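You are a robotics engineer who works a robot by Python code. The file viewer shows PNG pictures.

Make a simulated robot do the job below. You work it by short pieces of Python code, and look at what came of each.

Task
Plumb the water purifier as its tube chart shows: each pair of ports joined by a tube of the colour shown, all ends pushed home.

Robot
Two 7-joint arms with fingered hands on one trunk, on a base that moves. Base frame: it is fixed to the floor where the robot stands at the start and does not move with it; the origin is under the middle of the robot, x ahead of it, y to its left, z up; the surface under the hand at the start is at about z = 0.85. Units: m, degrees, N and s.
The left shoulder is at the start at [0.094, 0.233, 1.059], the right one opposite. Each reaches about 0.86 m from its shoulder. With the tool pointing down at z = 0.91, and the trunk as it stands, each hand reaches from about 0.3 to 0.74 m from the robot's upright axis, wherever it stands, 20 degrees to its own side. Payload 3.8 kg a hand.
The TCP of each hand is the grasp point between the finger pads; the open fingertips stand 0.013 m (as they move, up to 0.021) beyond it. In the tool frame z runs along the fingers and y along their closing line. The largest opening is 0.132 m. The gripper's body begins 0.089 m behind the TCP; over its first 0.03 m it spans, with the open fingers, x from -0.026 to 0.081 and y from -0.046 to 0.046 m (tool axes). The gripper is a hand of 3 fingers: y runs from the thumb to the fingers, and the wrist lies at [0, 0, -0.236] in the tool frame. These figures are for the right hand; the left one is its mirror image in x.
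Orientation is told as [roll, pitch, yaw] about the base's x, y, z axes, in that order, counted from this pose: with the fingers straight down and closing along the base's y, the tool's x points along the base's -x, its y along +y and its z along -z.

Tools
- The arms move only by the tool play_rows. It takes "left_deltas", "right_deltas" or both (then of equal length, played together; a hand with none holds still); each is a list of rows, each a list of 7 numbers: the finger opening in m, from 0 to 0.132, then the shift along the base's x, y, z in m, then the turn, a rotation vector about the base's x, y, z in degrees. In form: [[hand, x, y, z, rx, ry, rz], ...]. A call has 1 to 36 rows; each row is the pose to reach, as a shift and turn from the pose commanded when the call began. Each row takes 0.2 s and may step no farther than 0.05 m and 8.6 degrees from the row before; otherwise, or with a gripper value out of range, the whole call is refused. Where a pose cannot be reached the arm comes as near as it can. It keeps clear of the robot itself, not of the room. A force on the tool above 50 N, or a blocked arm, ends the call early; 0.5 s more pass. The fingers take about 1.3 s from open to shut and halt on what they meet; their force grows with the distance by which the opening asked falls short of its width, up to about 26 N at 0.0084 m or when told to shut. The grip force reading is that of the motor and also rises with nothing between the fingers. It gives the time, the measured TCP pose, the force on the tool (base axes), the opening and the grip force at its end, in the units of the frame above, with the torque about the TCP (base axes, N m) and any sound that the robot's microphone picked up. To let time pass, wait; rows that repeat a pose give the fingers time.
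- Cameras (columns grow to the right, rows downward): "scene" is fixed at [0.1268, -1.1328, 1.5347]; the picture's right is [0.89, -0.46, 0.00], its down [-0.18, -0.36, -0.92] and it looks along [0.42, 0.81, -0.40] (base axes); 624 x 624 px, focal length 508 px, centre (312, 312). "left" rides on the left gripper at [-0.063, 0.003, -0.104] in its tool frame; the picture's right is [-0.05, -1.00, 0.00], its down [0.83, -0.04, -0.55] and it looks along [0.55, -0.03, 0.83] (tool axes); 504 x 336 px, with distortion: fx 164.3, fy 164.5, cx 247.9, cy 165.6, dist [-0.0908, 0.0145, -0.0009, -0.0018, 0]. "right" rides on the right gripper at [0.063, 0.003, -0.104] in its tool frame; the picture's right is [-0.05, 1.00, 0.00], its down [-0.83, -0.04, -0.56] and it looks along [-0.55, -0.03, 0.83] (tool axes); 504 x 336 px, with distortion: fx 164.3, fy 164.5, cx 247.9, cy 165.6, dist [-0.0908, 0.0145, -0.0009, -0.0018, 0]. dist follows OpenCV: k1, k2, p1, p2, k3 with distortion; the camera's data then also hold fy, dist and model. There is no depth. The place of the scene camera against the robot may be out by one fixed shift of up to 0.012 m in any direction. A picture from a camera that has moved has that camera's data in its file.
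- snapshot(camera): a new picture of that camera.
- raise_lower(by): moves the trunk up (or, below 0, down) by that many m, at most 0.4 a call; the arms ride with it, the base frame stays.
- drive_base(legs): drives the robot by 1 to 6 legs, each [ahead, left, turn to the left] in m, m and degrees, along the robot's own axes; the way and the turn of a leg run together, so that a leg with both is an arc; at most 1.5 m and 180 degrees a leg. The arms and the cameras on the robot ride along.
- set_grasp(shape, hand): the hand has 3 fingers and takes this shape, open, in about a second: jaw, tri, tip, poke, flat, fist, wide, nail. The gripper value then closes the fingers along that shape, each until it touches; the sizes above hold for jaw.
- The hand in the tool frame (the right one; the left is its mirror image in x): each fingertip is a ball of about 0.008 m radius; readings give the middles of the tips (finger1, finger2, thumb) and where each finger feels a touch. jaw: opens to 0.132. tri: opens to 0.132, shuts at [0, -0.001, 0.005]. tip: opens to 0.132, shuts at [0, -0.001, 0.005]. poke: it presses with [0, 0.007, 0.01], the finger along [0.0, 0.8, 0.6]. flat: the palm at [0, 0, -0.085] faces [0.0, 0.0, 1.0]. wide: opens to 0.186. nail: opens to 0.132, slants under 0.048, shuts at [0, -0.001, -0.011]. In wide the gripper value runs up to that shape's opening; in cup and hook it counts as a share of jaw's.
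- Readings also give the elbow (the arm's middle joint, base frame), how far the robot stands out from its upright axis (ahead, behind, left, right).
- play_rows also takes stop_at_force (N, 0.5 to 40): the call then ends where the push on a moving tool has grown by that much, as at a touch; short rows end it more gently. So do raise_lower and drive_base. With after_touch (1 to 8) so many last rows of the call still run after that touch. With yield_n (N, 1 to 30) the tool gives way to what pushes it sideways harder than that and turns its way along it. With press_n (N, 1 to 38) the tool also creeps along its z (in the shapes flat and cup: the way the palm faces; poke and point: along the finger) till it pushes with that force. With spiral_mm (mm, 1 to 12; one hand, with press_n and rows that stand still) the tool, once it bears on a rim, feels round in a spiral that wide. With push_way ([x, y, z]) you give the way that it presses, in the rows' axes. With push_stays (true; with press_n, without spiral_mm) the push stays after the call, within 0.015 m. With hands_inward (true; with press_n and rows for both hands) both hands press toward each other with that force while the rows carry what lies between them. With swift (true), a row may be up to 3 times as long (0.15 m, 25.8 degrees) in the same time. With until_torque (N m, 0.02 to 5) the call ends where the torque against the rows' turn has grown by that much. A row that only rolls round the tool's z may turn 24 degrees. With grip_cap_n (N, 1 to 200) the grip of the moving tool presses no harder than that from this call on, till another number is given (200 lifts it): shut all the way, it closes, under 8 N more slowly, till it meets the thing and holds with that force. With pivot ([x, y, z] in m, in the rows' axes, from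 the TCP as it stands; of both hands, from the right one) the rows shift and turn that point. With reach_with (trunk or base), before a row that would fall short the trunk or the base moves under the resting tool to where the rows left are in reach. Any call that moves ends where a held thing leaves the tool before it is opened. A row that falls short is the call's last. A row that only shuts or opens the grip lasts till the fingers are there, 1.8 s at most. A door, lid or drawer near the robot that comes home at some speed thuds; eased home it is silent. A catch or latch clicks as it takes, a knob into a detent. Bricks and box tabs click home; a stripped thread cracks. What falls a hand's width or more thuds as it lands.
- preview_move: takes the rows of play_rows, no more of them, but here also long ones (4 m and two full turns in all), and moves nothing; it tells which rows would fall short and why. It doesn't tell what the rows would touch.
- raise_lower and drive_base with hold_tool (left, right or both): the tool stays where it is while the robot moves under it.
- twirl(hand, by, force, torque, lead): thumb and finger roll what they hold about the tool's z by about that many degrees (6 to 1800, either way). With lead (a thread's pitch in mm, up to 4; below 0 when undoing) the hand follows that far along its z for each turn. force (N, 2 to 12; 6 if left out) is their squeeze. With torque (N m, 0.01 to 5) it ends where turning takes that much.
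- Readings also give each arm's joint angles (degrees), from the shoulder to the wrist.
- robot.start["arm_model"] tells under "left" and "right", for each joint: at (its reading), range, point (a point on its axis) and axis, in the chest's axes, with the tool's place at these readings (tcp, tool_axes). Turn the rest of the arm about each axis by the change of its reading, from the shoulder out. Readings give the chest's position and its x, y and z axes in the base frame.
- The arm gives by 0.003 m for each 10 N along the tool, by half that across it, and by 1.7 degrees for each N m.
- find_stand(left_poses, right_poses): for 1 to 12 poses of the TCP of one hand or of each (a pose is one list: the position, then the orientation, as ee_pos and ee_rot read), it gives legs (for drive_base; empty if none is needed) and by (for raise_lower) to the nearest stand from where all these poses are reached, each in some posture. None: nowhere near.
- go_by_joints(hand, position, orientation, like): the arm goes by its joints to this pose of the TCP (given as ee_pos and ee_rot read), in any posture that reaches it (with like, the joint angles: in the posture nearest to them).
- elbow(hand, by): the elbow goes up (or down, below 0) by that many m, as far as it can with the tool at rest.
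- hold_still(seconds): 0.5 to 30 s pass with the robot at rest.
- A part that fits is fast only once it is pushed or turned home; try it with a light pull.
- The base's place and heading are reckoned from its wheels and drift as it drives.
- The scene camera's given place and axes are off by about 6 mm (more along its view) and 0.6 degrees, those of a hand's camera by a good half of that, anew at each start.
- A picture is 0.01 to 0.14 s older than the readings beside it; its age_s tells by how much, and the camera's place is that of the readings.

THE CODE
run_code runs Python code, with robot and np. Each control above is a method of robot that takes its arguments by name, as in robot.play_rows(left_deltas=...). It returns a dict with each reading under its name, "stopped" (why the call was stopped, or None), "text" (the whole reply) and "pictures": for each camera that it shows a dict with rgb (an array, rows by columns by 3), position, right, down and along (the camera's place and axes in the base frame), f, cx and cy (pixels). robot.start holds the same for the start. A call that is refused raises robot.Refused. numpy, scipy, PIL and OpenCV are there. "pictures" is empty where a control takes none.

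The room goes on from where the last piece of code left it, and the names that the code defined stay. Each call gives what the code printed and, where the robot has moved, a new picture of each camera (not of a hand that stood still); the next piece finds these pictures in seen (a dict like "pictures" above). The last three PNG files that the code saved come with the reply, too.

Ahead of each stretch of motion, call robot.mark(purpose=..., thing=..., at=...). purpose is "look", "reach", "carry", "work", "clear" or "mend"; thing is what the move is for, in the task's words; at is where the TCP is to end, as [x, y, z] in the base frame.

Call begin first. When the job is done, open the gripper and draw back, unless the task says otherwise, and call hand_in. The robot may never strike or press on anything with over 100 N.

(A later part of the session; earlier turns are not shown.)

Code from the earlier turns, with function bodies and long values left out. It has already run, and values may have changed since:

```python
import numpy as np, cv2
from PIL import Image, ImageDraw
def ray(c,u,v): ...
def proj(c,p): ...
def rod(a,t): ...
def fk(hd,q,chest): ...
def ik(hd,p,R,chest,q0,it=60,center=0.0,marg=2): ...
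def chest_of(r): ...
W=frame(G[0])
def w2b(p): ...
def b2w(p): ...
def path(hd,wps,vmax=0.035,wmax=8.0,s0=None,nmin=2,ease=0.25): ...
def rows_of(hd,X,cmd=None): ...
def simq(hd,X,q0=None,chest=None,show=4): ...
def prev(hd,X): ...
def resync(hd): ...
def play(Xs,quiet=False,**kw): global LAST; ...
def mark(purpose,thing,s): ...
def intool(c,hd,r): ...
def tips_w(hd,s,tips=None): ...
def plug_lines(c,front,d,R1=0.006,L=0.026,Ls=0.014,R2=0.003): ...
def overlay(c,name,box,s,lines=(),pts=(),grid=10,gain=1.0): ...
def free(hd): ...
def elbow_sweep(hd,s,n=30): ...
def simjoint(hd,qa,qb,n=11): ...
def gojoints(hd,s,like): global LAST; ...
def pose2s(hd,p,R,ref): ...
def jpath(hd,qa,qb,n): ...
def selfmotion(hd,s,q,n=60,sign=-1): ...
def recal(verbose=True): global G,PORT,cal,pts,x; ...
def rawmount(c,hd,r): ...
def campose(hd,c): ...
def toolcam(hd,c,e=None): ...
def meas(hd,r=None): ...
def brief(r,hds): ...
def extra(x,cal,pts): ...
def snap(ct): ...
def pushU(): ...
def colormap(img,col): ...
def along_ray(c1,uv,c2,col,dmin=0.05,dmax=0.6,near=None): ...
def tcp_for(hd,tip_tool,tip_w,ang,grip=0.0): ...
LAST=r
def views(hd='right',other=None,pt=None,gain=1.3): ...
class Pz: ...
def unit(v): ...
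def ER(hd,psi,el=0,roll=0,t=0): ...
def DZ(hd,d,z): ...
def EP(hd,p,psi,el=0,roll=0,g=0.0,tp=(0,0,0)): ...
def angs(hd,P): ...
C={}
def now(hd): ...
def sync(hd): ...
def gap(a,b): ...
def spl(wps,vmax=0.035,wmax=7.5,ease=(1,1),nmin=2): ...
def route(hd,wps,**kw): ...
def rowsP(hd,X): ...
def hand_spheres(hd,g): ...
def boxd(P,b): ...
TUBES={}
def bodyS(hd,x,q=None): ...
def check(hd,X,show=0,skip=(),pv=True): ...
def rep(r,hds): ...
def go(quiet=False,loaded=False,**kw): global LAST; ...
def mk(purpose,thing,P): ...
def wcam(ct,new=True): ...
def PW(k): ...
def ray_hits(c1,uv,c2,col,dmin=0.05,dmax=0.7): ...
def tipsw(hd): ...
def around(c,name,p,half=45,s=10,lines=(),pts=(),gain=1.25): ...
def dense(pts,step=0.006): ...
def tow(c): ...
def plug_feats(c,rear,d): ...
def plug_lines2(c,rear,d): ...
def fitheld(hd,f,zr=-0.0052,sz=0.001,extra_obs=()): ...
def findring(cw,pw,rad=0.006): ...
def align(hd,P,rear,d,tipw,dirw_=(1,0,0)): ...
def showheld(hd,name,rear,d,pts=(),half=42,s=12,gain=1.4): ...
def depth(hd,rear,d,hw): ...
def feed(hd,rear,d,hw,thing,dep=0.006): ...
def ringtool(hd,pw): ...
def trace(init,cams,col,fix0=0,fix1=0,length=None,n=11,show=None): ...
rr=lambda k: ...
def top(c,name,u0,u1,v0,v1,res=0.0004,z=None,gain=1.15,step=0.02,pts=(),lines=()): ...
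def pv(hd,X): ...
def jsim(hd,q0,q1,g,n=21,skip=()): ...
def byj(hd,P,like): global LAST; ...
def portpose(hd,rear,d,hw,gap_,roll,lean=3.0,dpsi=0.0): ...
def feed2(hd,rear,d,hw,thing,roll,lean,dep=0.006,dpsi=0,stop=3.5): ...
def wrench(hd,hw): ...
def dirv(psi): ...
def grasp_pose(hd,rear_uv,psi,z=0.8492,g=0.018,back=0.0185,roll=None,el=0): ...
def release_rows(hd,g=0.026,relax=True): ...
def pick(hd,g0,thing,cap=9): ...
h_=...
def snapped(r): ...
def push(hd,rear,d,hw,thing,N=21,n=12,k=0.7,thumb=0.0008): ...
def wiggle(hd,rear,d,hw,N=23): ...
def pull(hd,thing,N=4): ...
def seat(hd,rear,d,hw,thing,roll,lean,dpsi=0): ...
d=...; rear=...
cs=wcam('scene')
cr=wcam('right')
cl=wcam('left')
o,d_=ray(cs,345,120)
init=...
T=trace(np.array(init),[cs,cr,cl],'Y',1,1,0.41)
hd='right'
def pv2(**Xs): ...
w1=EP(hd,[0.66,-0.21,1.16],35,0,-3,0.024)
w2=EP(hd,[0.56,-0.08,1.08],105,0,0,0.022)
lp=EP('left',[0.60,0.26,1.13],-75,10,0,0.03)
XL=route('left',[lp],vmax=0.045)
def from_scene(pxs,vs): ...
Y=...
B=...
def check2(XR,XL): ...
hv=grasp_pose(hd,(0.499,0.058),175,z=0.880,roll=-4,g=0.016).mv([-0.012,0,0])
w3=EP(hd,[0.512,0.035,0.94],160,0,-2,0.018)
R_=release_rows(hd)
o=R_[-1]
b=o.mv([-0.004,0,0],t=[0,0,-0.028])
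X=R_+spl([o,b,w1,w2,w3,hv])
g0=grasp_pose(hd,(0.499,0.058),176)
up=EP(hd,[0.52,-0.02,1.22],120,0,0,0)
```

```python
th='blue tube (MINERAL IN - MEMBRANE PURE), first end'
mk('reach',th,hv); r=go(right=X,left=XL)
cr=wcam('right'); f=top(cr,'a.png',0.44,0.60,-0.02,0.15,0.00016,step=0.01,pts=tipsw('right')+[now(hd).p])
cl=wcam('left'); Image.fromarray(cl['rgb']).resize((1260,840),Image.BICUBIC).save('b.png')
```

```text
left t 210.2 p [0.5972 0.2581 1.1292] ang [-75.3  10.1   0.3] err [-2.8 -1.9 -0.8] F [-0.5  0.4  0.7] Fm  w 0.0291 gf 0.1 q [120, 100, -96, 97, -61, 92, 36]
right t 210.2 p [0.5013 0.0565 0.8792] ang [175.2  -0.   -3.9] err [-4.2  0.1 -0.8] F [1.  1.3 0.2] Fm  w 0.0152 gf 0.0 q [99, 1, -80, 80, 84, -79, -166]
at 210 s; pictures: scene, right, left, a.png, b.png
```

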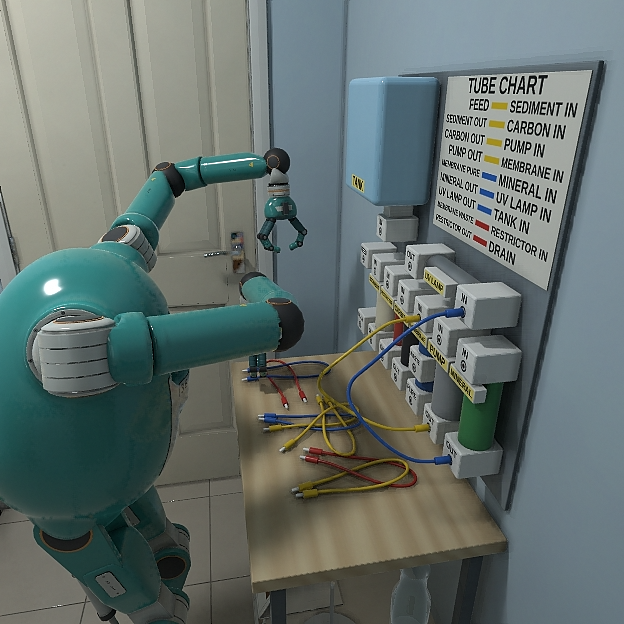

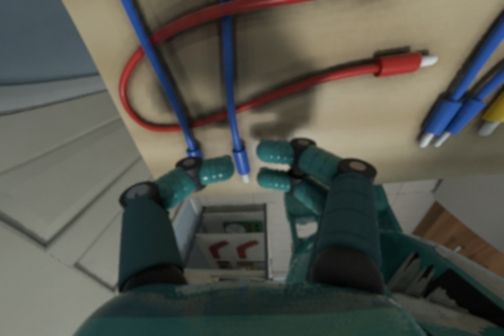

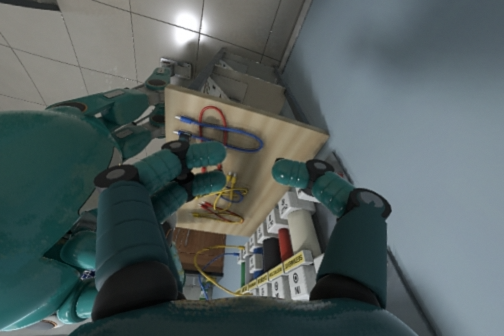

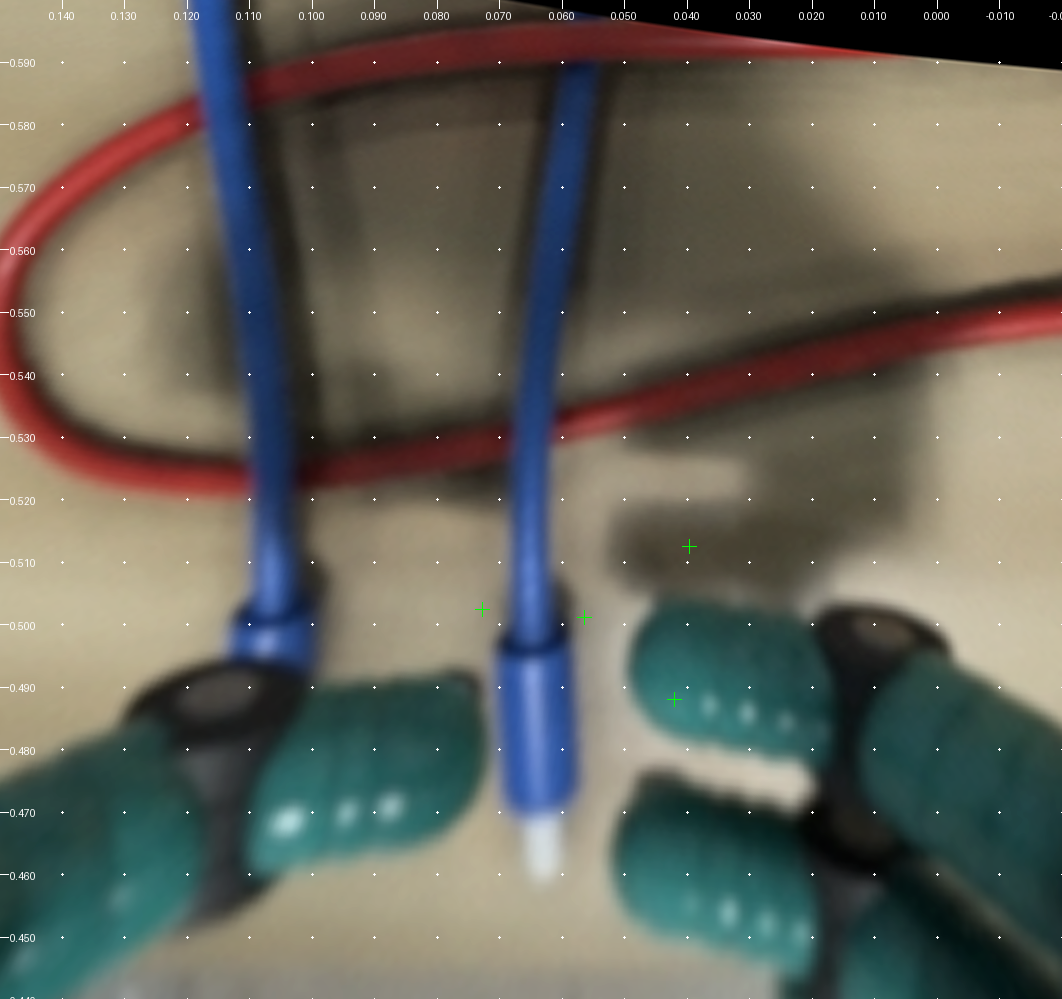

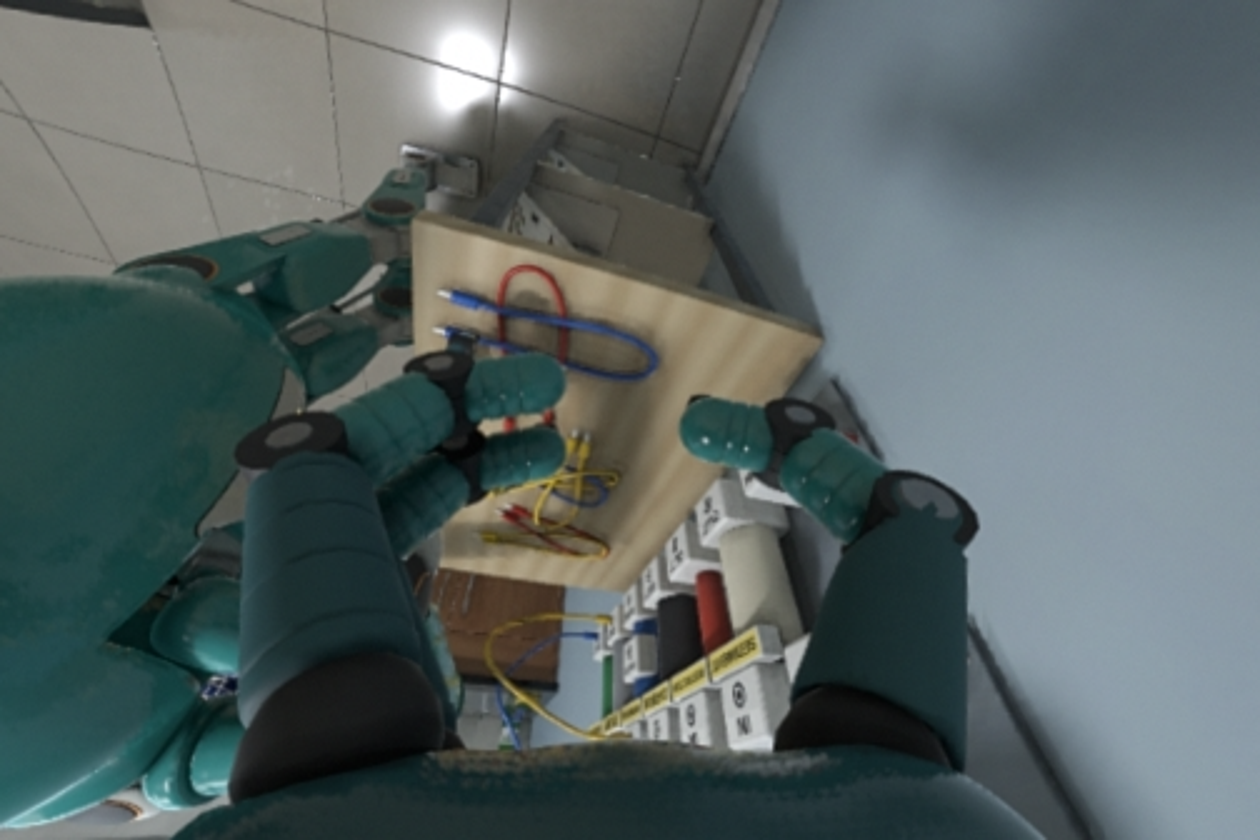

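```python
s0=EP(hd,[0.508,0.0628,0.862],177.5,0,-5,0.015); s1=EP(hd,[0.509,0.0628,0.8512],177.5,0,-5,0.015); s2=EP(hd,[0.521,0.063,0.8512],178,0,-4,0.015); s3=EP(hd,[0.5185,0.0645,0.851],178,0,1,0.012)
X=route(hd,[s0,s1],vmax=0.008,ease=(1,1))+spl([s1,s2],vmax=0.005,ease=(0,1))
if check(hd,X+[s3]):
    mk('reach',th,s3); r=go(right=X,loaded=True)
    cr=wcam('right'); f=top(cr,'a.png',0.46,0.58,0.0,0.13,0.00013,step=0.01,pts=tipsw('right')+[now(hd).p])
```

```text
right rows 11 margin 2 ikerr 0.0298 q end [97, -3, -81, 70, 81, -82, -170] {'table': (0.002, 5, 0)}
   right hand would fall short: row 11 (row 11: joint 7 at its end (1 is at the shoulder); short by 0.003 m and 5.0 degrees; another posture of the arm reaches the last pose; with reach_with the robot looks for a place from which the rows are in reach)
at 210 s; pictures: scene
```

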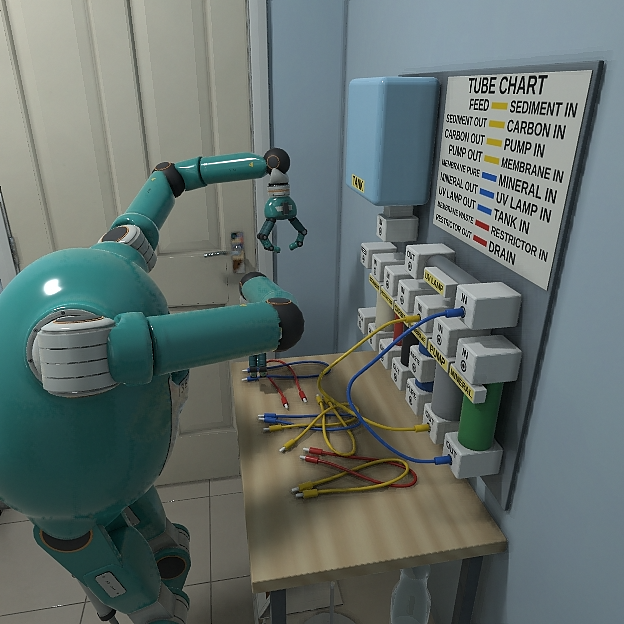

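```python
for ps in (176,174,172,170,168):
    s0=EP(hd,[0.508,0.0622,0.862],176,0,-5,0.015); s1=EP(hd,[0.509,0.0622,0.8512],176,0,-5,0.015); s2=EP(hd,[0.522,0.063,0.8512],(ps+176)/2,0,-4,0.015); s3=EP(hd,[0.5195,0.0645,0.851],ps,0,1,0.012)
    X=route(hd,[s0,s1],vmax=0.008,ease=(1,1))+spl([s1,s2],vmax=0.005,ease=(0,1))
    print(ps); check(hd,X+spl([s2,s3],wmax=2))
```

```text
176
right rows 14 margin 2 ikerr 0.0101 q end [103, -4, -87, 70, 90, -76, -170] {'table': (0.002, 5, 0)}
   right hand would fall short: row 14 (row 14: joint 7 at its end (1 is at the shoulder); short by 0.004 m and 2.0 degrees; another posture of the arm reaches the last pose; with reach_with the robot looks for a place from which the rows are in reach)
174
right rows 14 margin 2 ikerr 0.0055 q end [102, -5, -87, 68, 90, -77, -170] {'table': (0.002, 5, 0)}
   every row is in reach
172
right rows 14 margin 2 ikerr 0.0009 q end [102, -5, -86, 66, 90, -78, -170] {'table': (0.002, 5, 0)}
   every row is in reach
170
right rows 15 margin 3 ikerr 0.0001 q end [102, -6, -86, 66, 91, -77, -168] {'table': (0.002, 5, 0)}
   every row is in reach
168
right rows 15 margin 3 ikerr 0.0001 q end [102, -6, -86, 66, 91, -77, -166] {'table': (0.002, 5, 0)}
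   every row is in reach
at 210 s; pictures: scene
```

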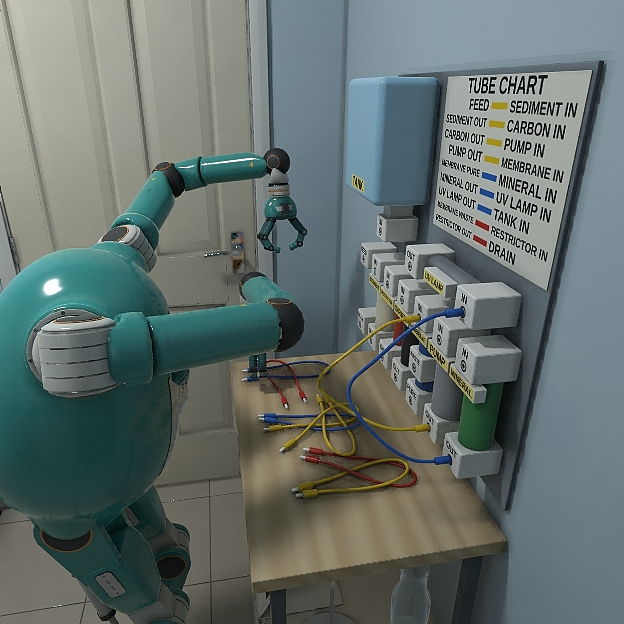

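```python
s2=EP(hd,[0.523,0.063,0.8512],174.5,0,-4,0.015); s3=EP(hd,[0.5195,0.0645,0.851],173,0,0.5,0.013)
X=route(hd,[s0,s1],vmax=0.008,ease=(1,1))+spl([s1,s2],vmax=0.005,ease=(0,1))
mk('reach',th,s3); r=go(right=X,loaded=True)
cr=wcam('right'); f=top(cr,'a.png',0.46,0.58,0.0,0.13,0.00013,step=0.01,pts=tipsw('right')+[now(hd).p])
```

```text
right t 212.5 p [0.5238 0.0621 0.8516] ang [174.4  -0.4  -4.1] err [ 0.8 -0.9  0.4] F [-0.7 -0.1 -0.9] Fm  w 0.0152 gf 0.0 q [97, -2, -82, 73, 83, -77, -170]
at 213 s; pictures: scene, right, a.png
```

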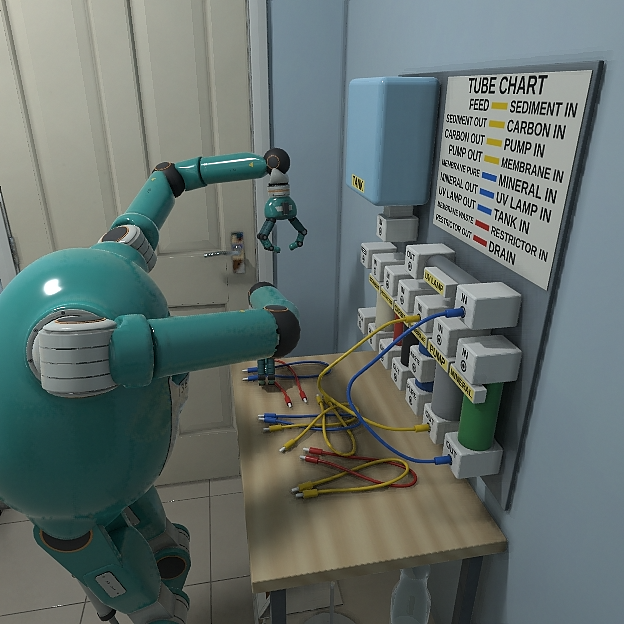

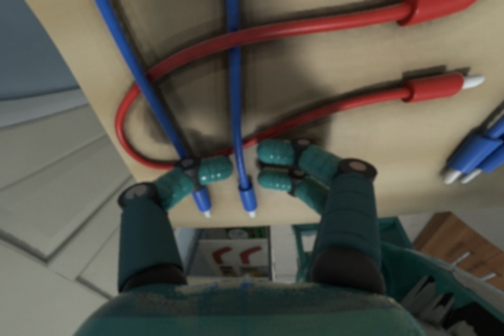

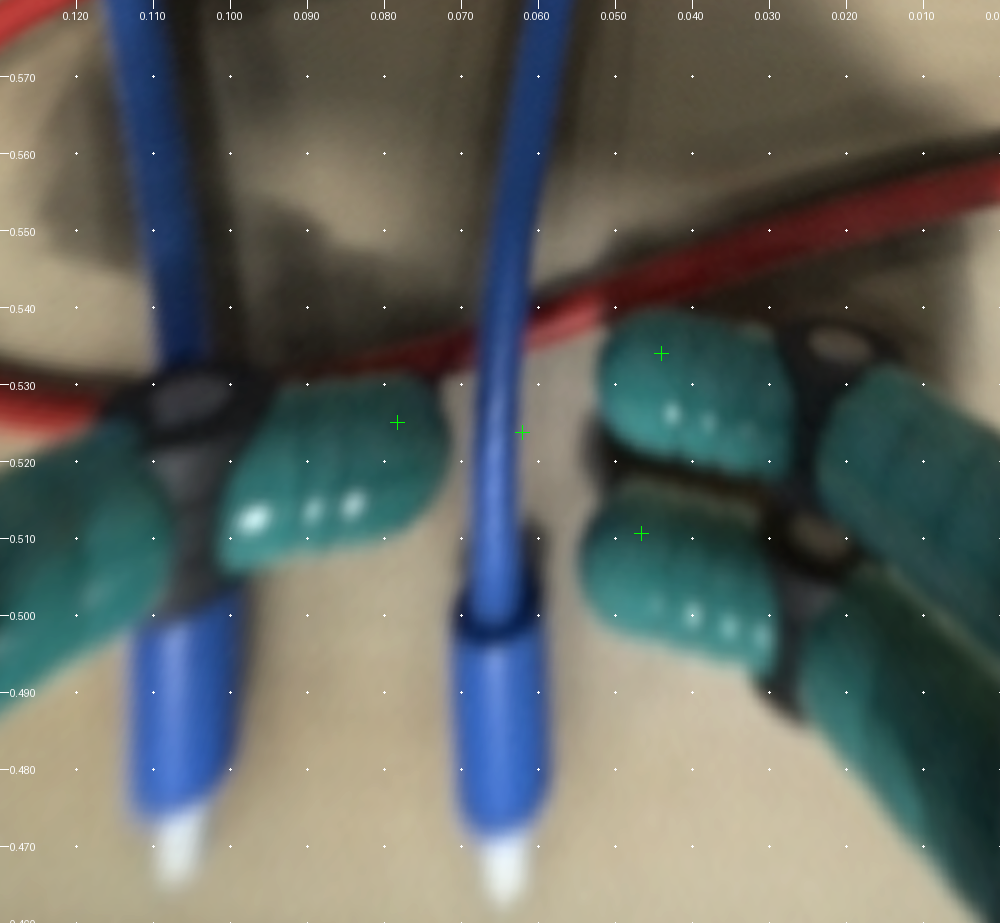

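```python
s3=EP(hd,[0.519,0.066,0.8504],173,0,0.5,0.013); s3c=s3.mv([0,0,0],g=0)
r=go(right=route(hd,[s3],wmax=3)+[s3c,s3c],grip_cap_n=9,loaded=True)
cr=wcam('right'); overlay(cr,'a.png',(195,120,300,230),9,gain=1.4)
```

```text
right t 214.7 p [0.5191 0.066  0.8511] ang [172.9   0.1   0.5] err [ 0.1 -0.   0.7] F [-0.5 -0.4  1.3] Fm [-0.2 -1.1  2. ] w 0.0 gf 9.4 q [98, -6, -82, 67, 85, -81, -171]
   tips [[0.0123, 0.009, -0.0102], [-0.0122, 0.0048, -0.0097], [-0.0001, -0.0123, -0.0109]] touch None
at 215 s; pictures: scene, right, a.png
```

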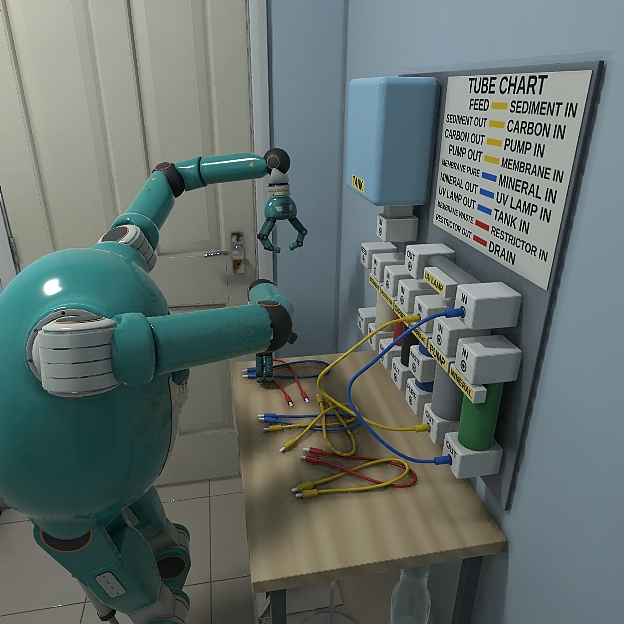

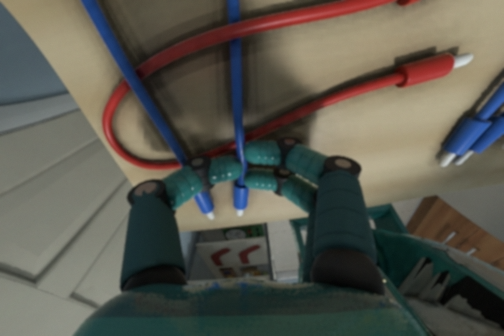

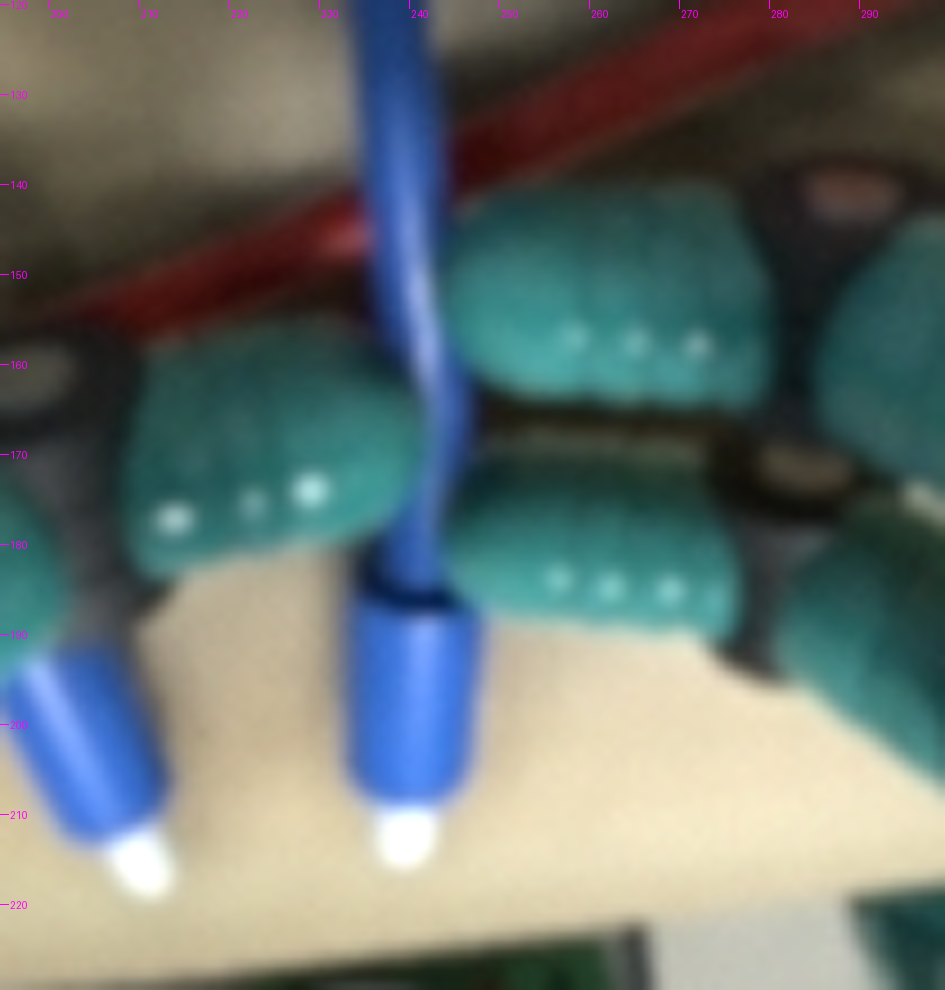

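```python
a=C[hd]; L_=[a.mv([0,-0.0005*i,z]).rot([0,0,-0.7*i],None) if False else a.mv([0,-0.001*i,z]) for i,z in enumerate((0.004,0.012,0.022))]
k0=EP(hd,[0.515,0.04,0.91],163,0,0,0); k1=EP(hd,[0.515,-0.05,1.0],135,0,0,0); k2=EP(hd,[0.515,-0.10,1.10],110,0,0,0)
X=L_+spl([L_[-1],k0,k1,k2],vmax=0.025,ease=(0,1))
if check(hd,X):
    mk('carry',th,portpose(hd,rear,d,PW('min_in'),0.02,60,5)); r=go(right=X)
    cs=wcam('scene'); overlay(cs,'a.png',(210,270,400,460),6,gain=1.2)
    cl=wcam('left'); overlay(cl,'b.png',(140,70,340,260),6,gain=1.2)
```

```text
right rows 16 margin 2 ikerr 0.0024 q end [121, 35, -74, 103, 114, -88, -105] {'table': (0.007, 0, 18)}
   every row is in reach
right t 218.5 p [ 0.5149 -0.1029  1.1015] ang [110.1   0.1  -0. ] err [-0.1 -2.9  1.5] F [ 0.5  0.1 -0.1] Fm  w 0.0 gf 8.9 q [113, 32, -64, 104, 108, -98, -101]
   tips [[0.0121, 0.0067, -0.0103], [-0.0122, 0.0048, -0.0097], [0.0004, -0.0102, -0.012]] touch None
at 219 s; pictures: scene, right, a.png, b.png
```

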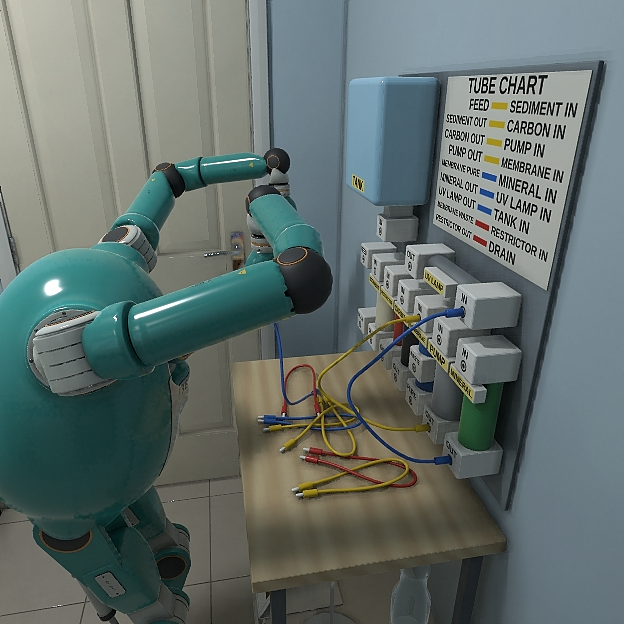

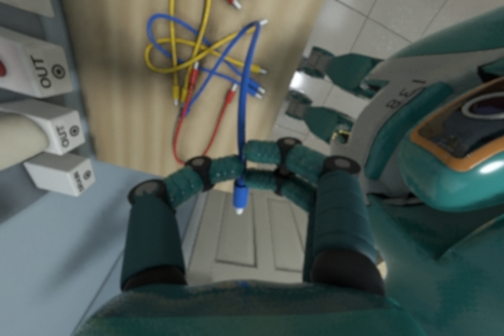

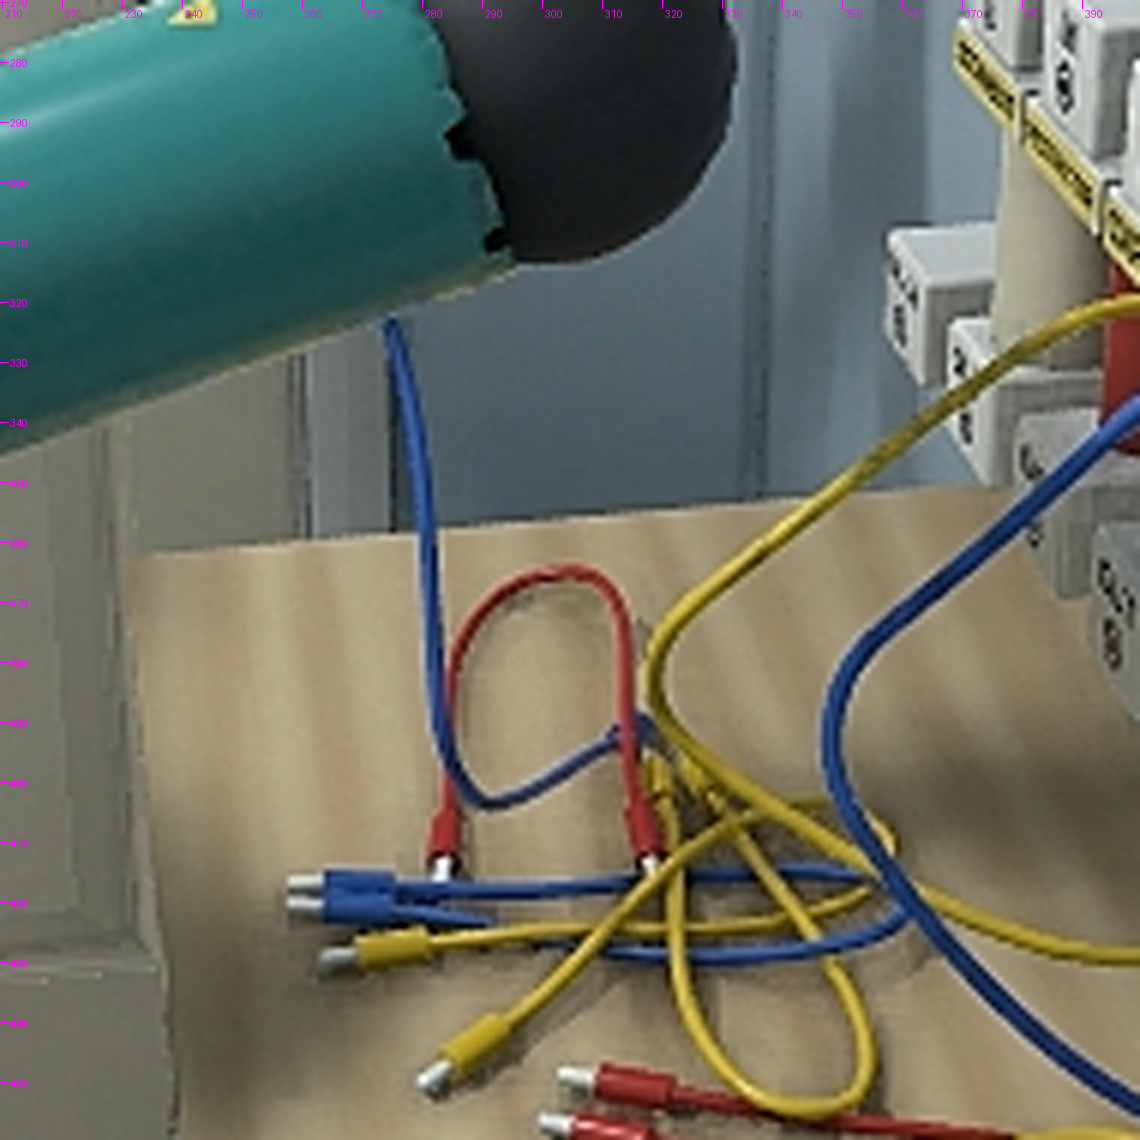

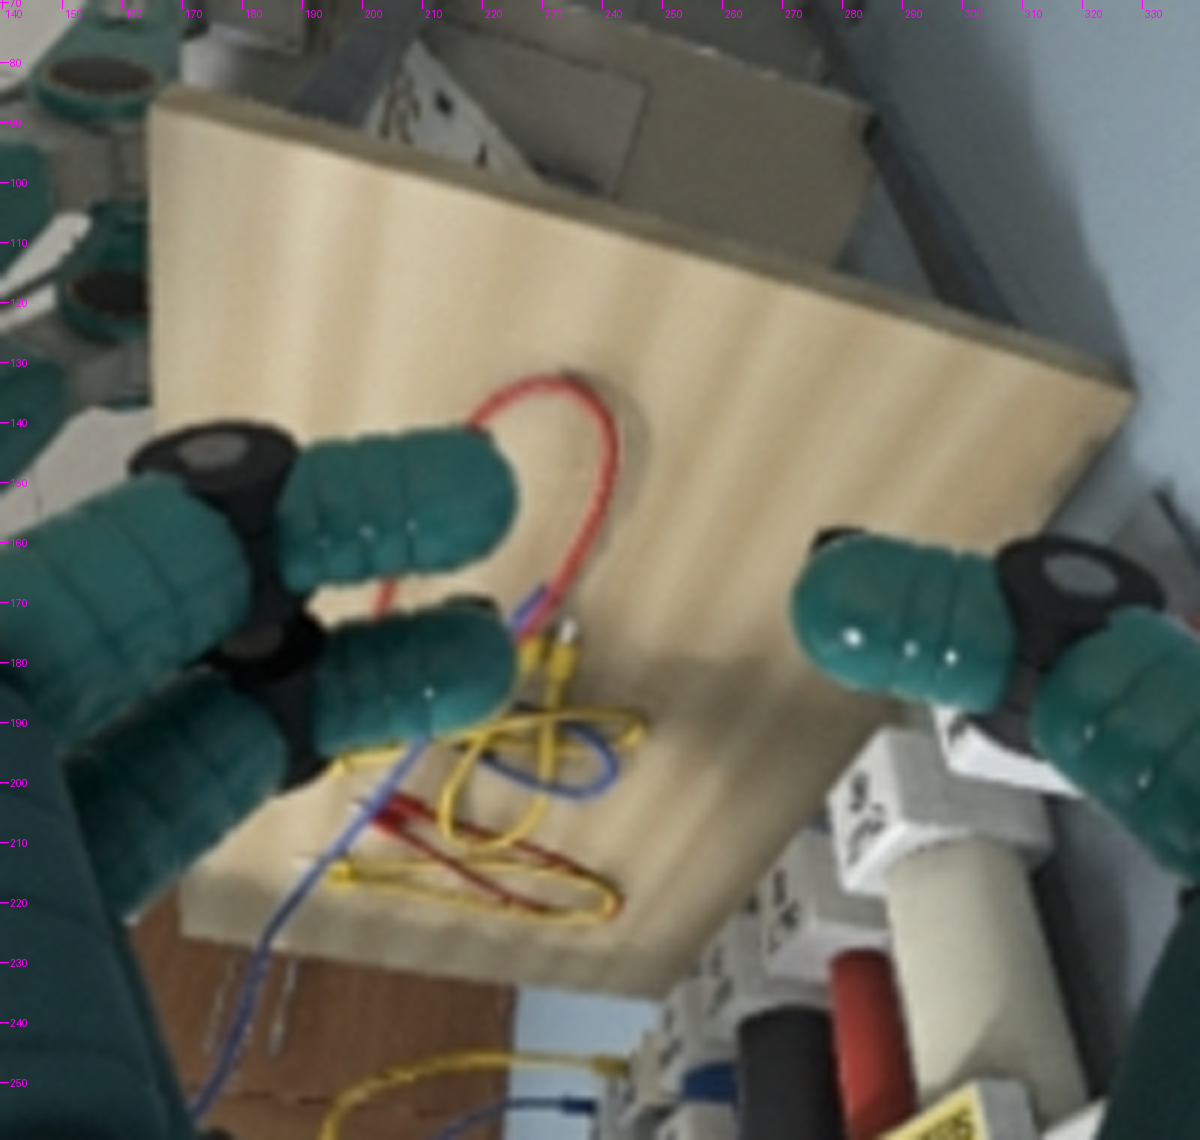

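```python
def flipm(hd,X):
    q=np.array(LAST[hd+'_joint angles'],float); _,_,pts,axs=fk(hd,q,chest_of(LAST)); S_=b2w(pts[1]); ax=W.T@axs[0]; ax=ax*np.sign(ax[2])
    l1=np.linalg.norm(pts[3]-pts[1]); l2=np.linalg.norm(pts[5]-pts[3]); out=[]
    for x in X:
        w=x.at([0,0,-0.236])-S_; L=np.linalg.norm(w); cone=np.degrees(np.arccos(np.clip((l1*l1+L*L-l2*l2)/(2*l1*L),-1,1)))
        out.append(np.degrees(np.arccos(w@ax/L))-cone)
    print('flip margin',round(min(out)),'at',int(np.argmin(out))); return min(out)
cr=wcam('right'); overlay(cr,'a.png',(215,160,270,225),14,gain=1.4)
rear,d=fitheld(hd,[(240.3,187.0),(239.4,209.0),(239.2,216.0)],zr=-0.0065)
hw=PW('min_in'); pe=portpose(hd,rear,d,hw,0.02,60,5)
k3=EP(hd,[0.505,-0.17,1.21],92,0,0,0); k4=EP(hd,[0.52,-0.32,1.265],65,0,3,0); k5=EP(hd,[0.585,-0.44,1.235],22,0,24,0); k6=pe.mv([-0.04,-0.012,0.018])
X=route(hd,[k3,k4,k5,k6,pe],vmax=0.033); check(hd,X+[portpose(hd,rear,d,hw,-0.0154,60,5)],show=4); flipm(hd,X)
```

```text
held: rear [-16.7  -4.4  -6.5] yaw,pitch [-6.1  2.3] tip [-57.4  -8.7  -4.8] res [-0.  -0.1  0.1  0.2 -0.1 -0.1  0.   0.2]
   0 [117, 34, -67, 104, 112, -96, -101] 0.0
   4 [129, 49, -69, 103, 127, -99, -92] 0.0
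   8 [133, 67, -74, 102, 134, -107, -88] 0.0
   12 [129, 82, -80, 95, 136, -109, -83] 0.0
   16 [117, 88, -80, 85, 140, -103, -76] 0.0
   20 [87, 92, -65, 83, 154, -83, -83] 0.0
   24 [73, 71, -39, 62, 138, -89, -79] 0.0
right rows 25 margin 6 ikerr 0.0 q end [73, 71, -39, 62, 138, -89, -79] {'unit': (0.022, 24, 9), 'uv': (0.024, 24, 12), 'B1': (0.018, 23, 3)}
   every row is in reach
flip margin 19 at 20
at 219 s; pictures: scene, a.png
```

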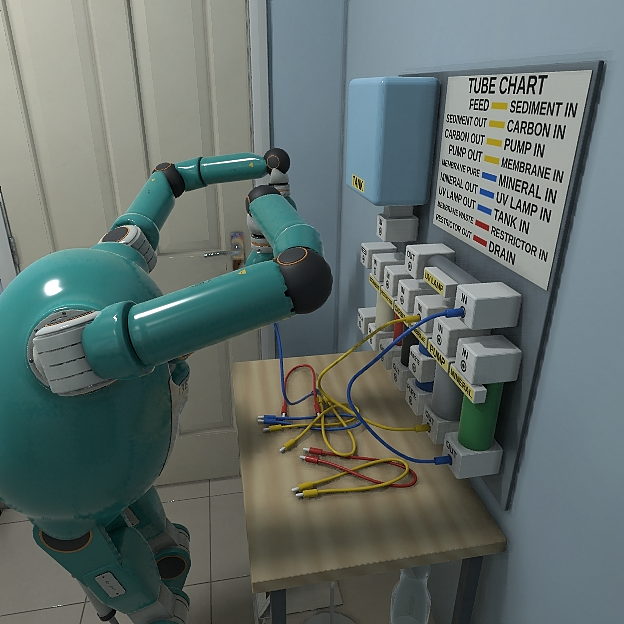

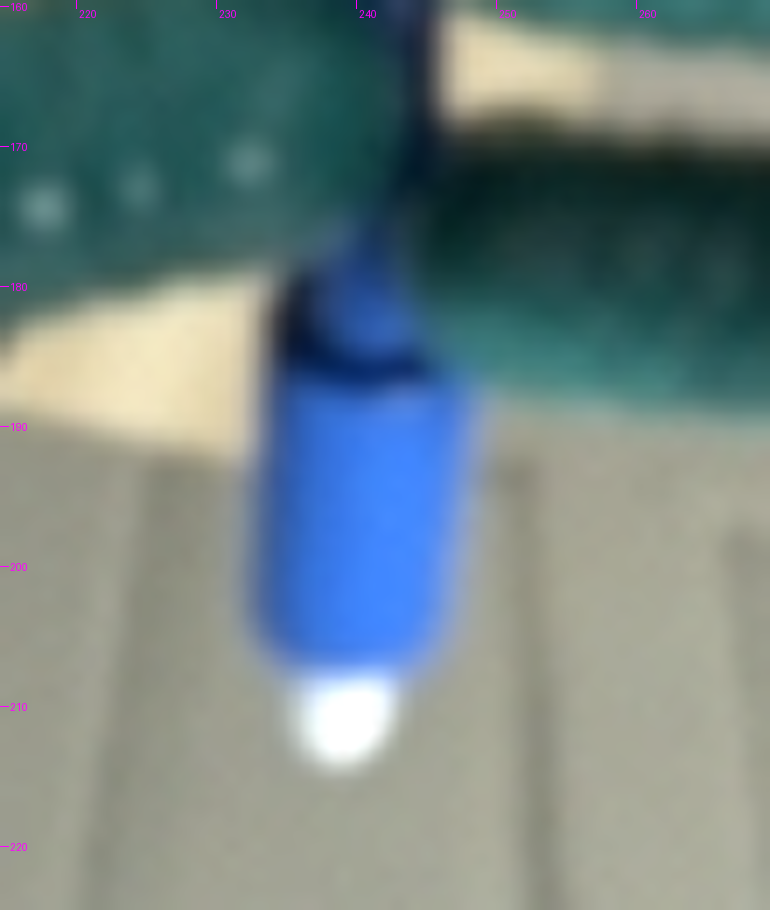

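```python
rear,d=fitheld(hd,[(240.6,187.0),(239.4,207.4),(239.0,214.5)],zr=-0.0068)
pe=portpose(hd,rear,d,hw,0.02,60,5); k6=pe.mv([-0.04,-0.012,0.018])
k35=EP(hd,[0.51,-0.24,1.255],80,0,1,0)
r=go(right=route(hd,[k3,k35],vmax=0.033))
cs=wcam('scene'); overlay(cs,'a.png',(210,300,430,520),5,gain=1.2)
```

```text
held: rear [-16.2  -4.   -6.7] yaw,pitch [-6.8  4.8] tip [-56.6  -8.8  -3.3] res [ 0.  -0.4 -0.   1.   0.  -0.6  0.1  0.4]
right t 221.6 p [ 0.5111 -0.239   1.2556] ang [79.9  0.1  1.1] err [1.1 1.  0.6] F [ 0.5 -0.5 -1. ] Fm  w 0.0 gf 8.8 q [128, 58, -66, 102, 130, -107, -88]
   tips [[0.0121, 0.0067, -0.0103], [-0.0122, 0.0048, -0.0097], [0.0004, -0.0102, -0.012]] touch None
at 224 s; pictures: scene, right, a.png
```

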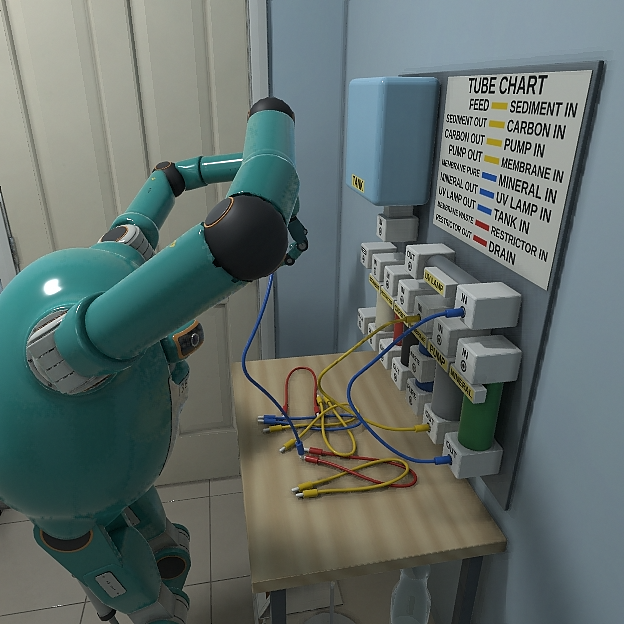

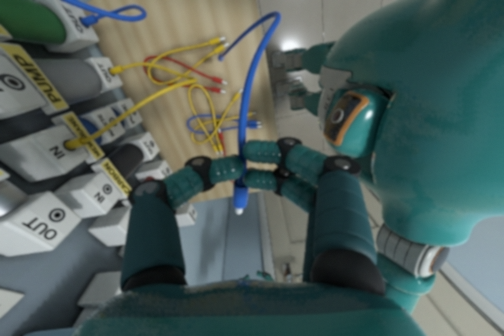

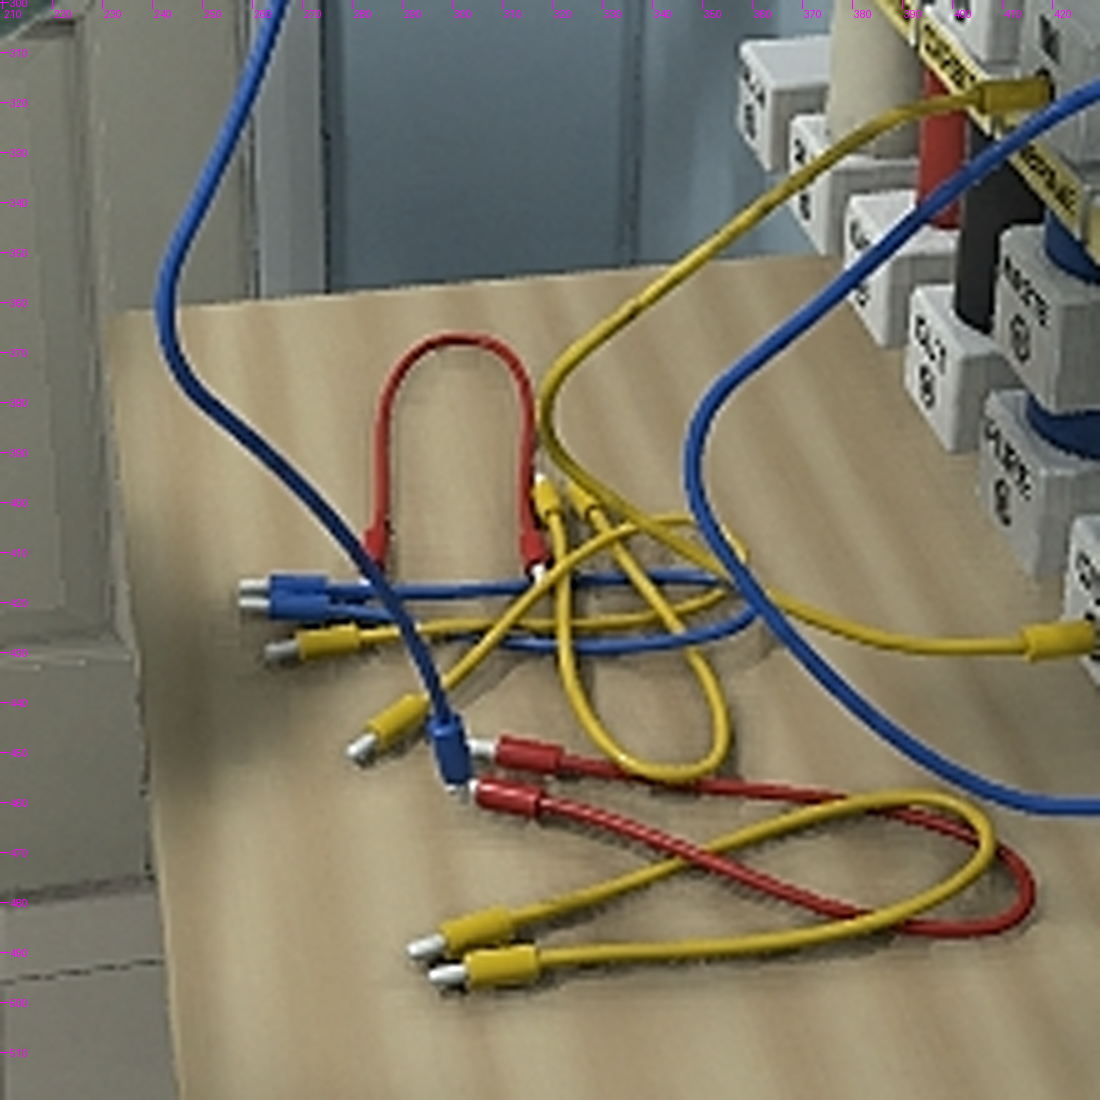

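```python
k4=EP(hd,[0.525,-0.345,1.265],58,0,6,0)
X=route(hd,[k4,k5,k6,pe],vmax=0.03)
def arrive(hd,rear,d,hw):
    global cr,cs,h_
    c=wcam(hd); h_,s_=findring(c,hw); print('ring',((h_-hw)*1000).round(1),round(s_,2)); showheld(hd,'a.png',rear,d,[h_],half=32,s=14,gain=1.4)
    cs=wcam('scene'); P=now(hd); around(cs,'b.png',P.at(rear+d*0.035),(32,22),16,plug_lines2(cs,P.at(rear),P.R@d),[h_],1.3); return h_
if check(hd,X):
    r=go(right=X); h_=arrive(hd,rear,d,hw)
```

```text
right rows 18 margin 5 ikerr 0.0 q end [69, 79, -41, 73, 144, -84, -80] {'B1': (0.02, 17, 3)}
   every row is in reach
right t 228.2 p [ 0.7019 -0.4351  1.1444] ang [-0.8  8.6 59.8] err [ 0.1  1.  -2. ] F [1.  0.6 0.6] Fm  w 0.0 gf 8.9 q [87, 85, -72, 75, 159, -78, -90]
   tips [[0.0118, 0.0057, -0.0107], [-0.0122, 0.0048, -0.0097], [0.0004, -0.0102, -0.012]] touch None
ring [ 0.   1.6 -0.8] 0.39
at 228 s; pictures: scene, right, a.png, b.png
```

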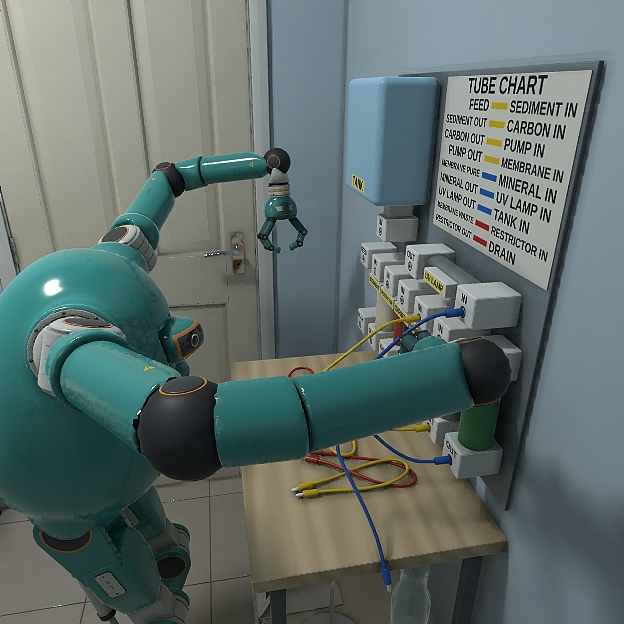

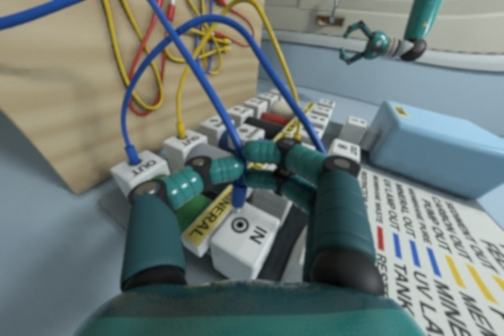

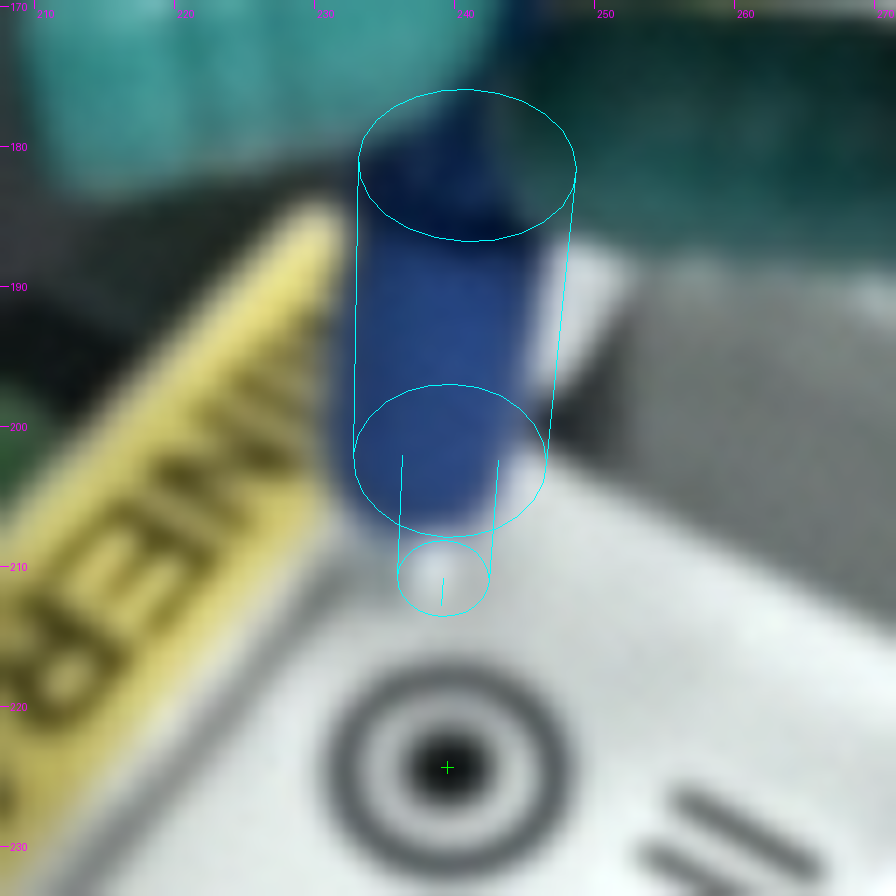

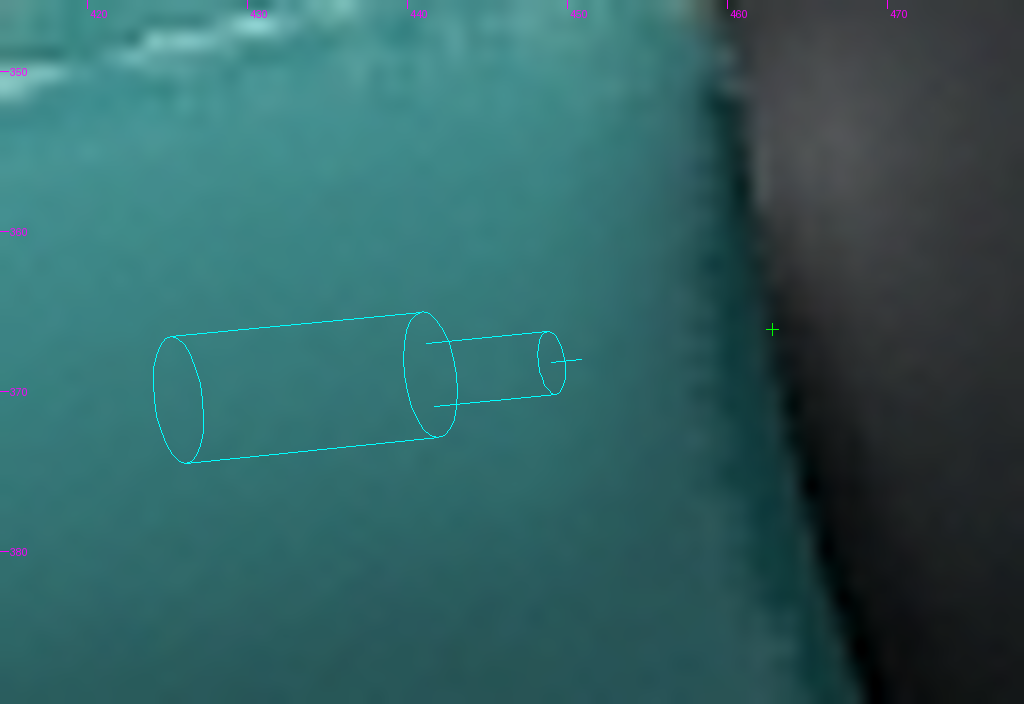

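```python
rear,d=fitheld(hd,[(239.3,187.5),(237.2,208.8),(236.4,215.6)],zr=-0.0066)
print(depth(hd,rear,d,h_)); th='blue tube at MINERAL IN'
ok=seat(hd,rear,d,h_,th,59,5)
```

```text
held: rear [-17.   -4.9  -6.6] yaw,pitch [-8.9  3.4] tip [-57.4 -11.2  -4.2] res [ 0.  -0.1 -0.2  0.3  0.1 -0.2  0.   0.3]
[-18.9442  -2.5015  -2.4793]
right t 230.3 p [ 0.7208 -0.4321  1.1445] ang [ 0.4 10.1 58.6] err [-6.   1.5 -0.6] F [-2.2 -0.1 -0.6] Fm  w 0.0 gf 8.6 q [82, 79, -59, 68, 150, -82, -87]
   tips [[0.0118, 0.0057, -0.0107], [-0.0121, 0.005, -0.0102], [0.0004, -0.0102, -0.012]] touch None
  >> stopped in row 7 (right hand): the force on the tool changed by as much as was asked; the commanded pose now lies on the row's line, as far along as the tool got
depth [ 0.   1.6 -0.7]
SNAP False
at 230 s; pictures: scene, right, a.png, b.png
```

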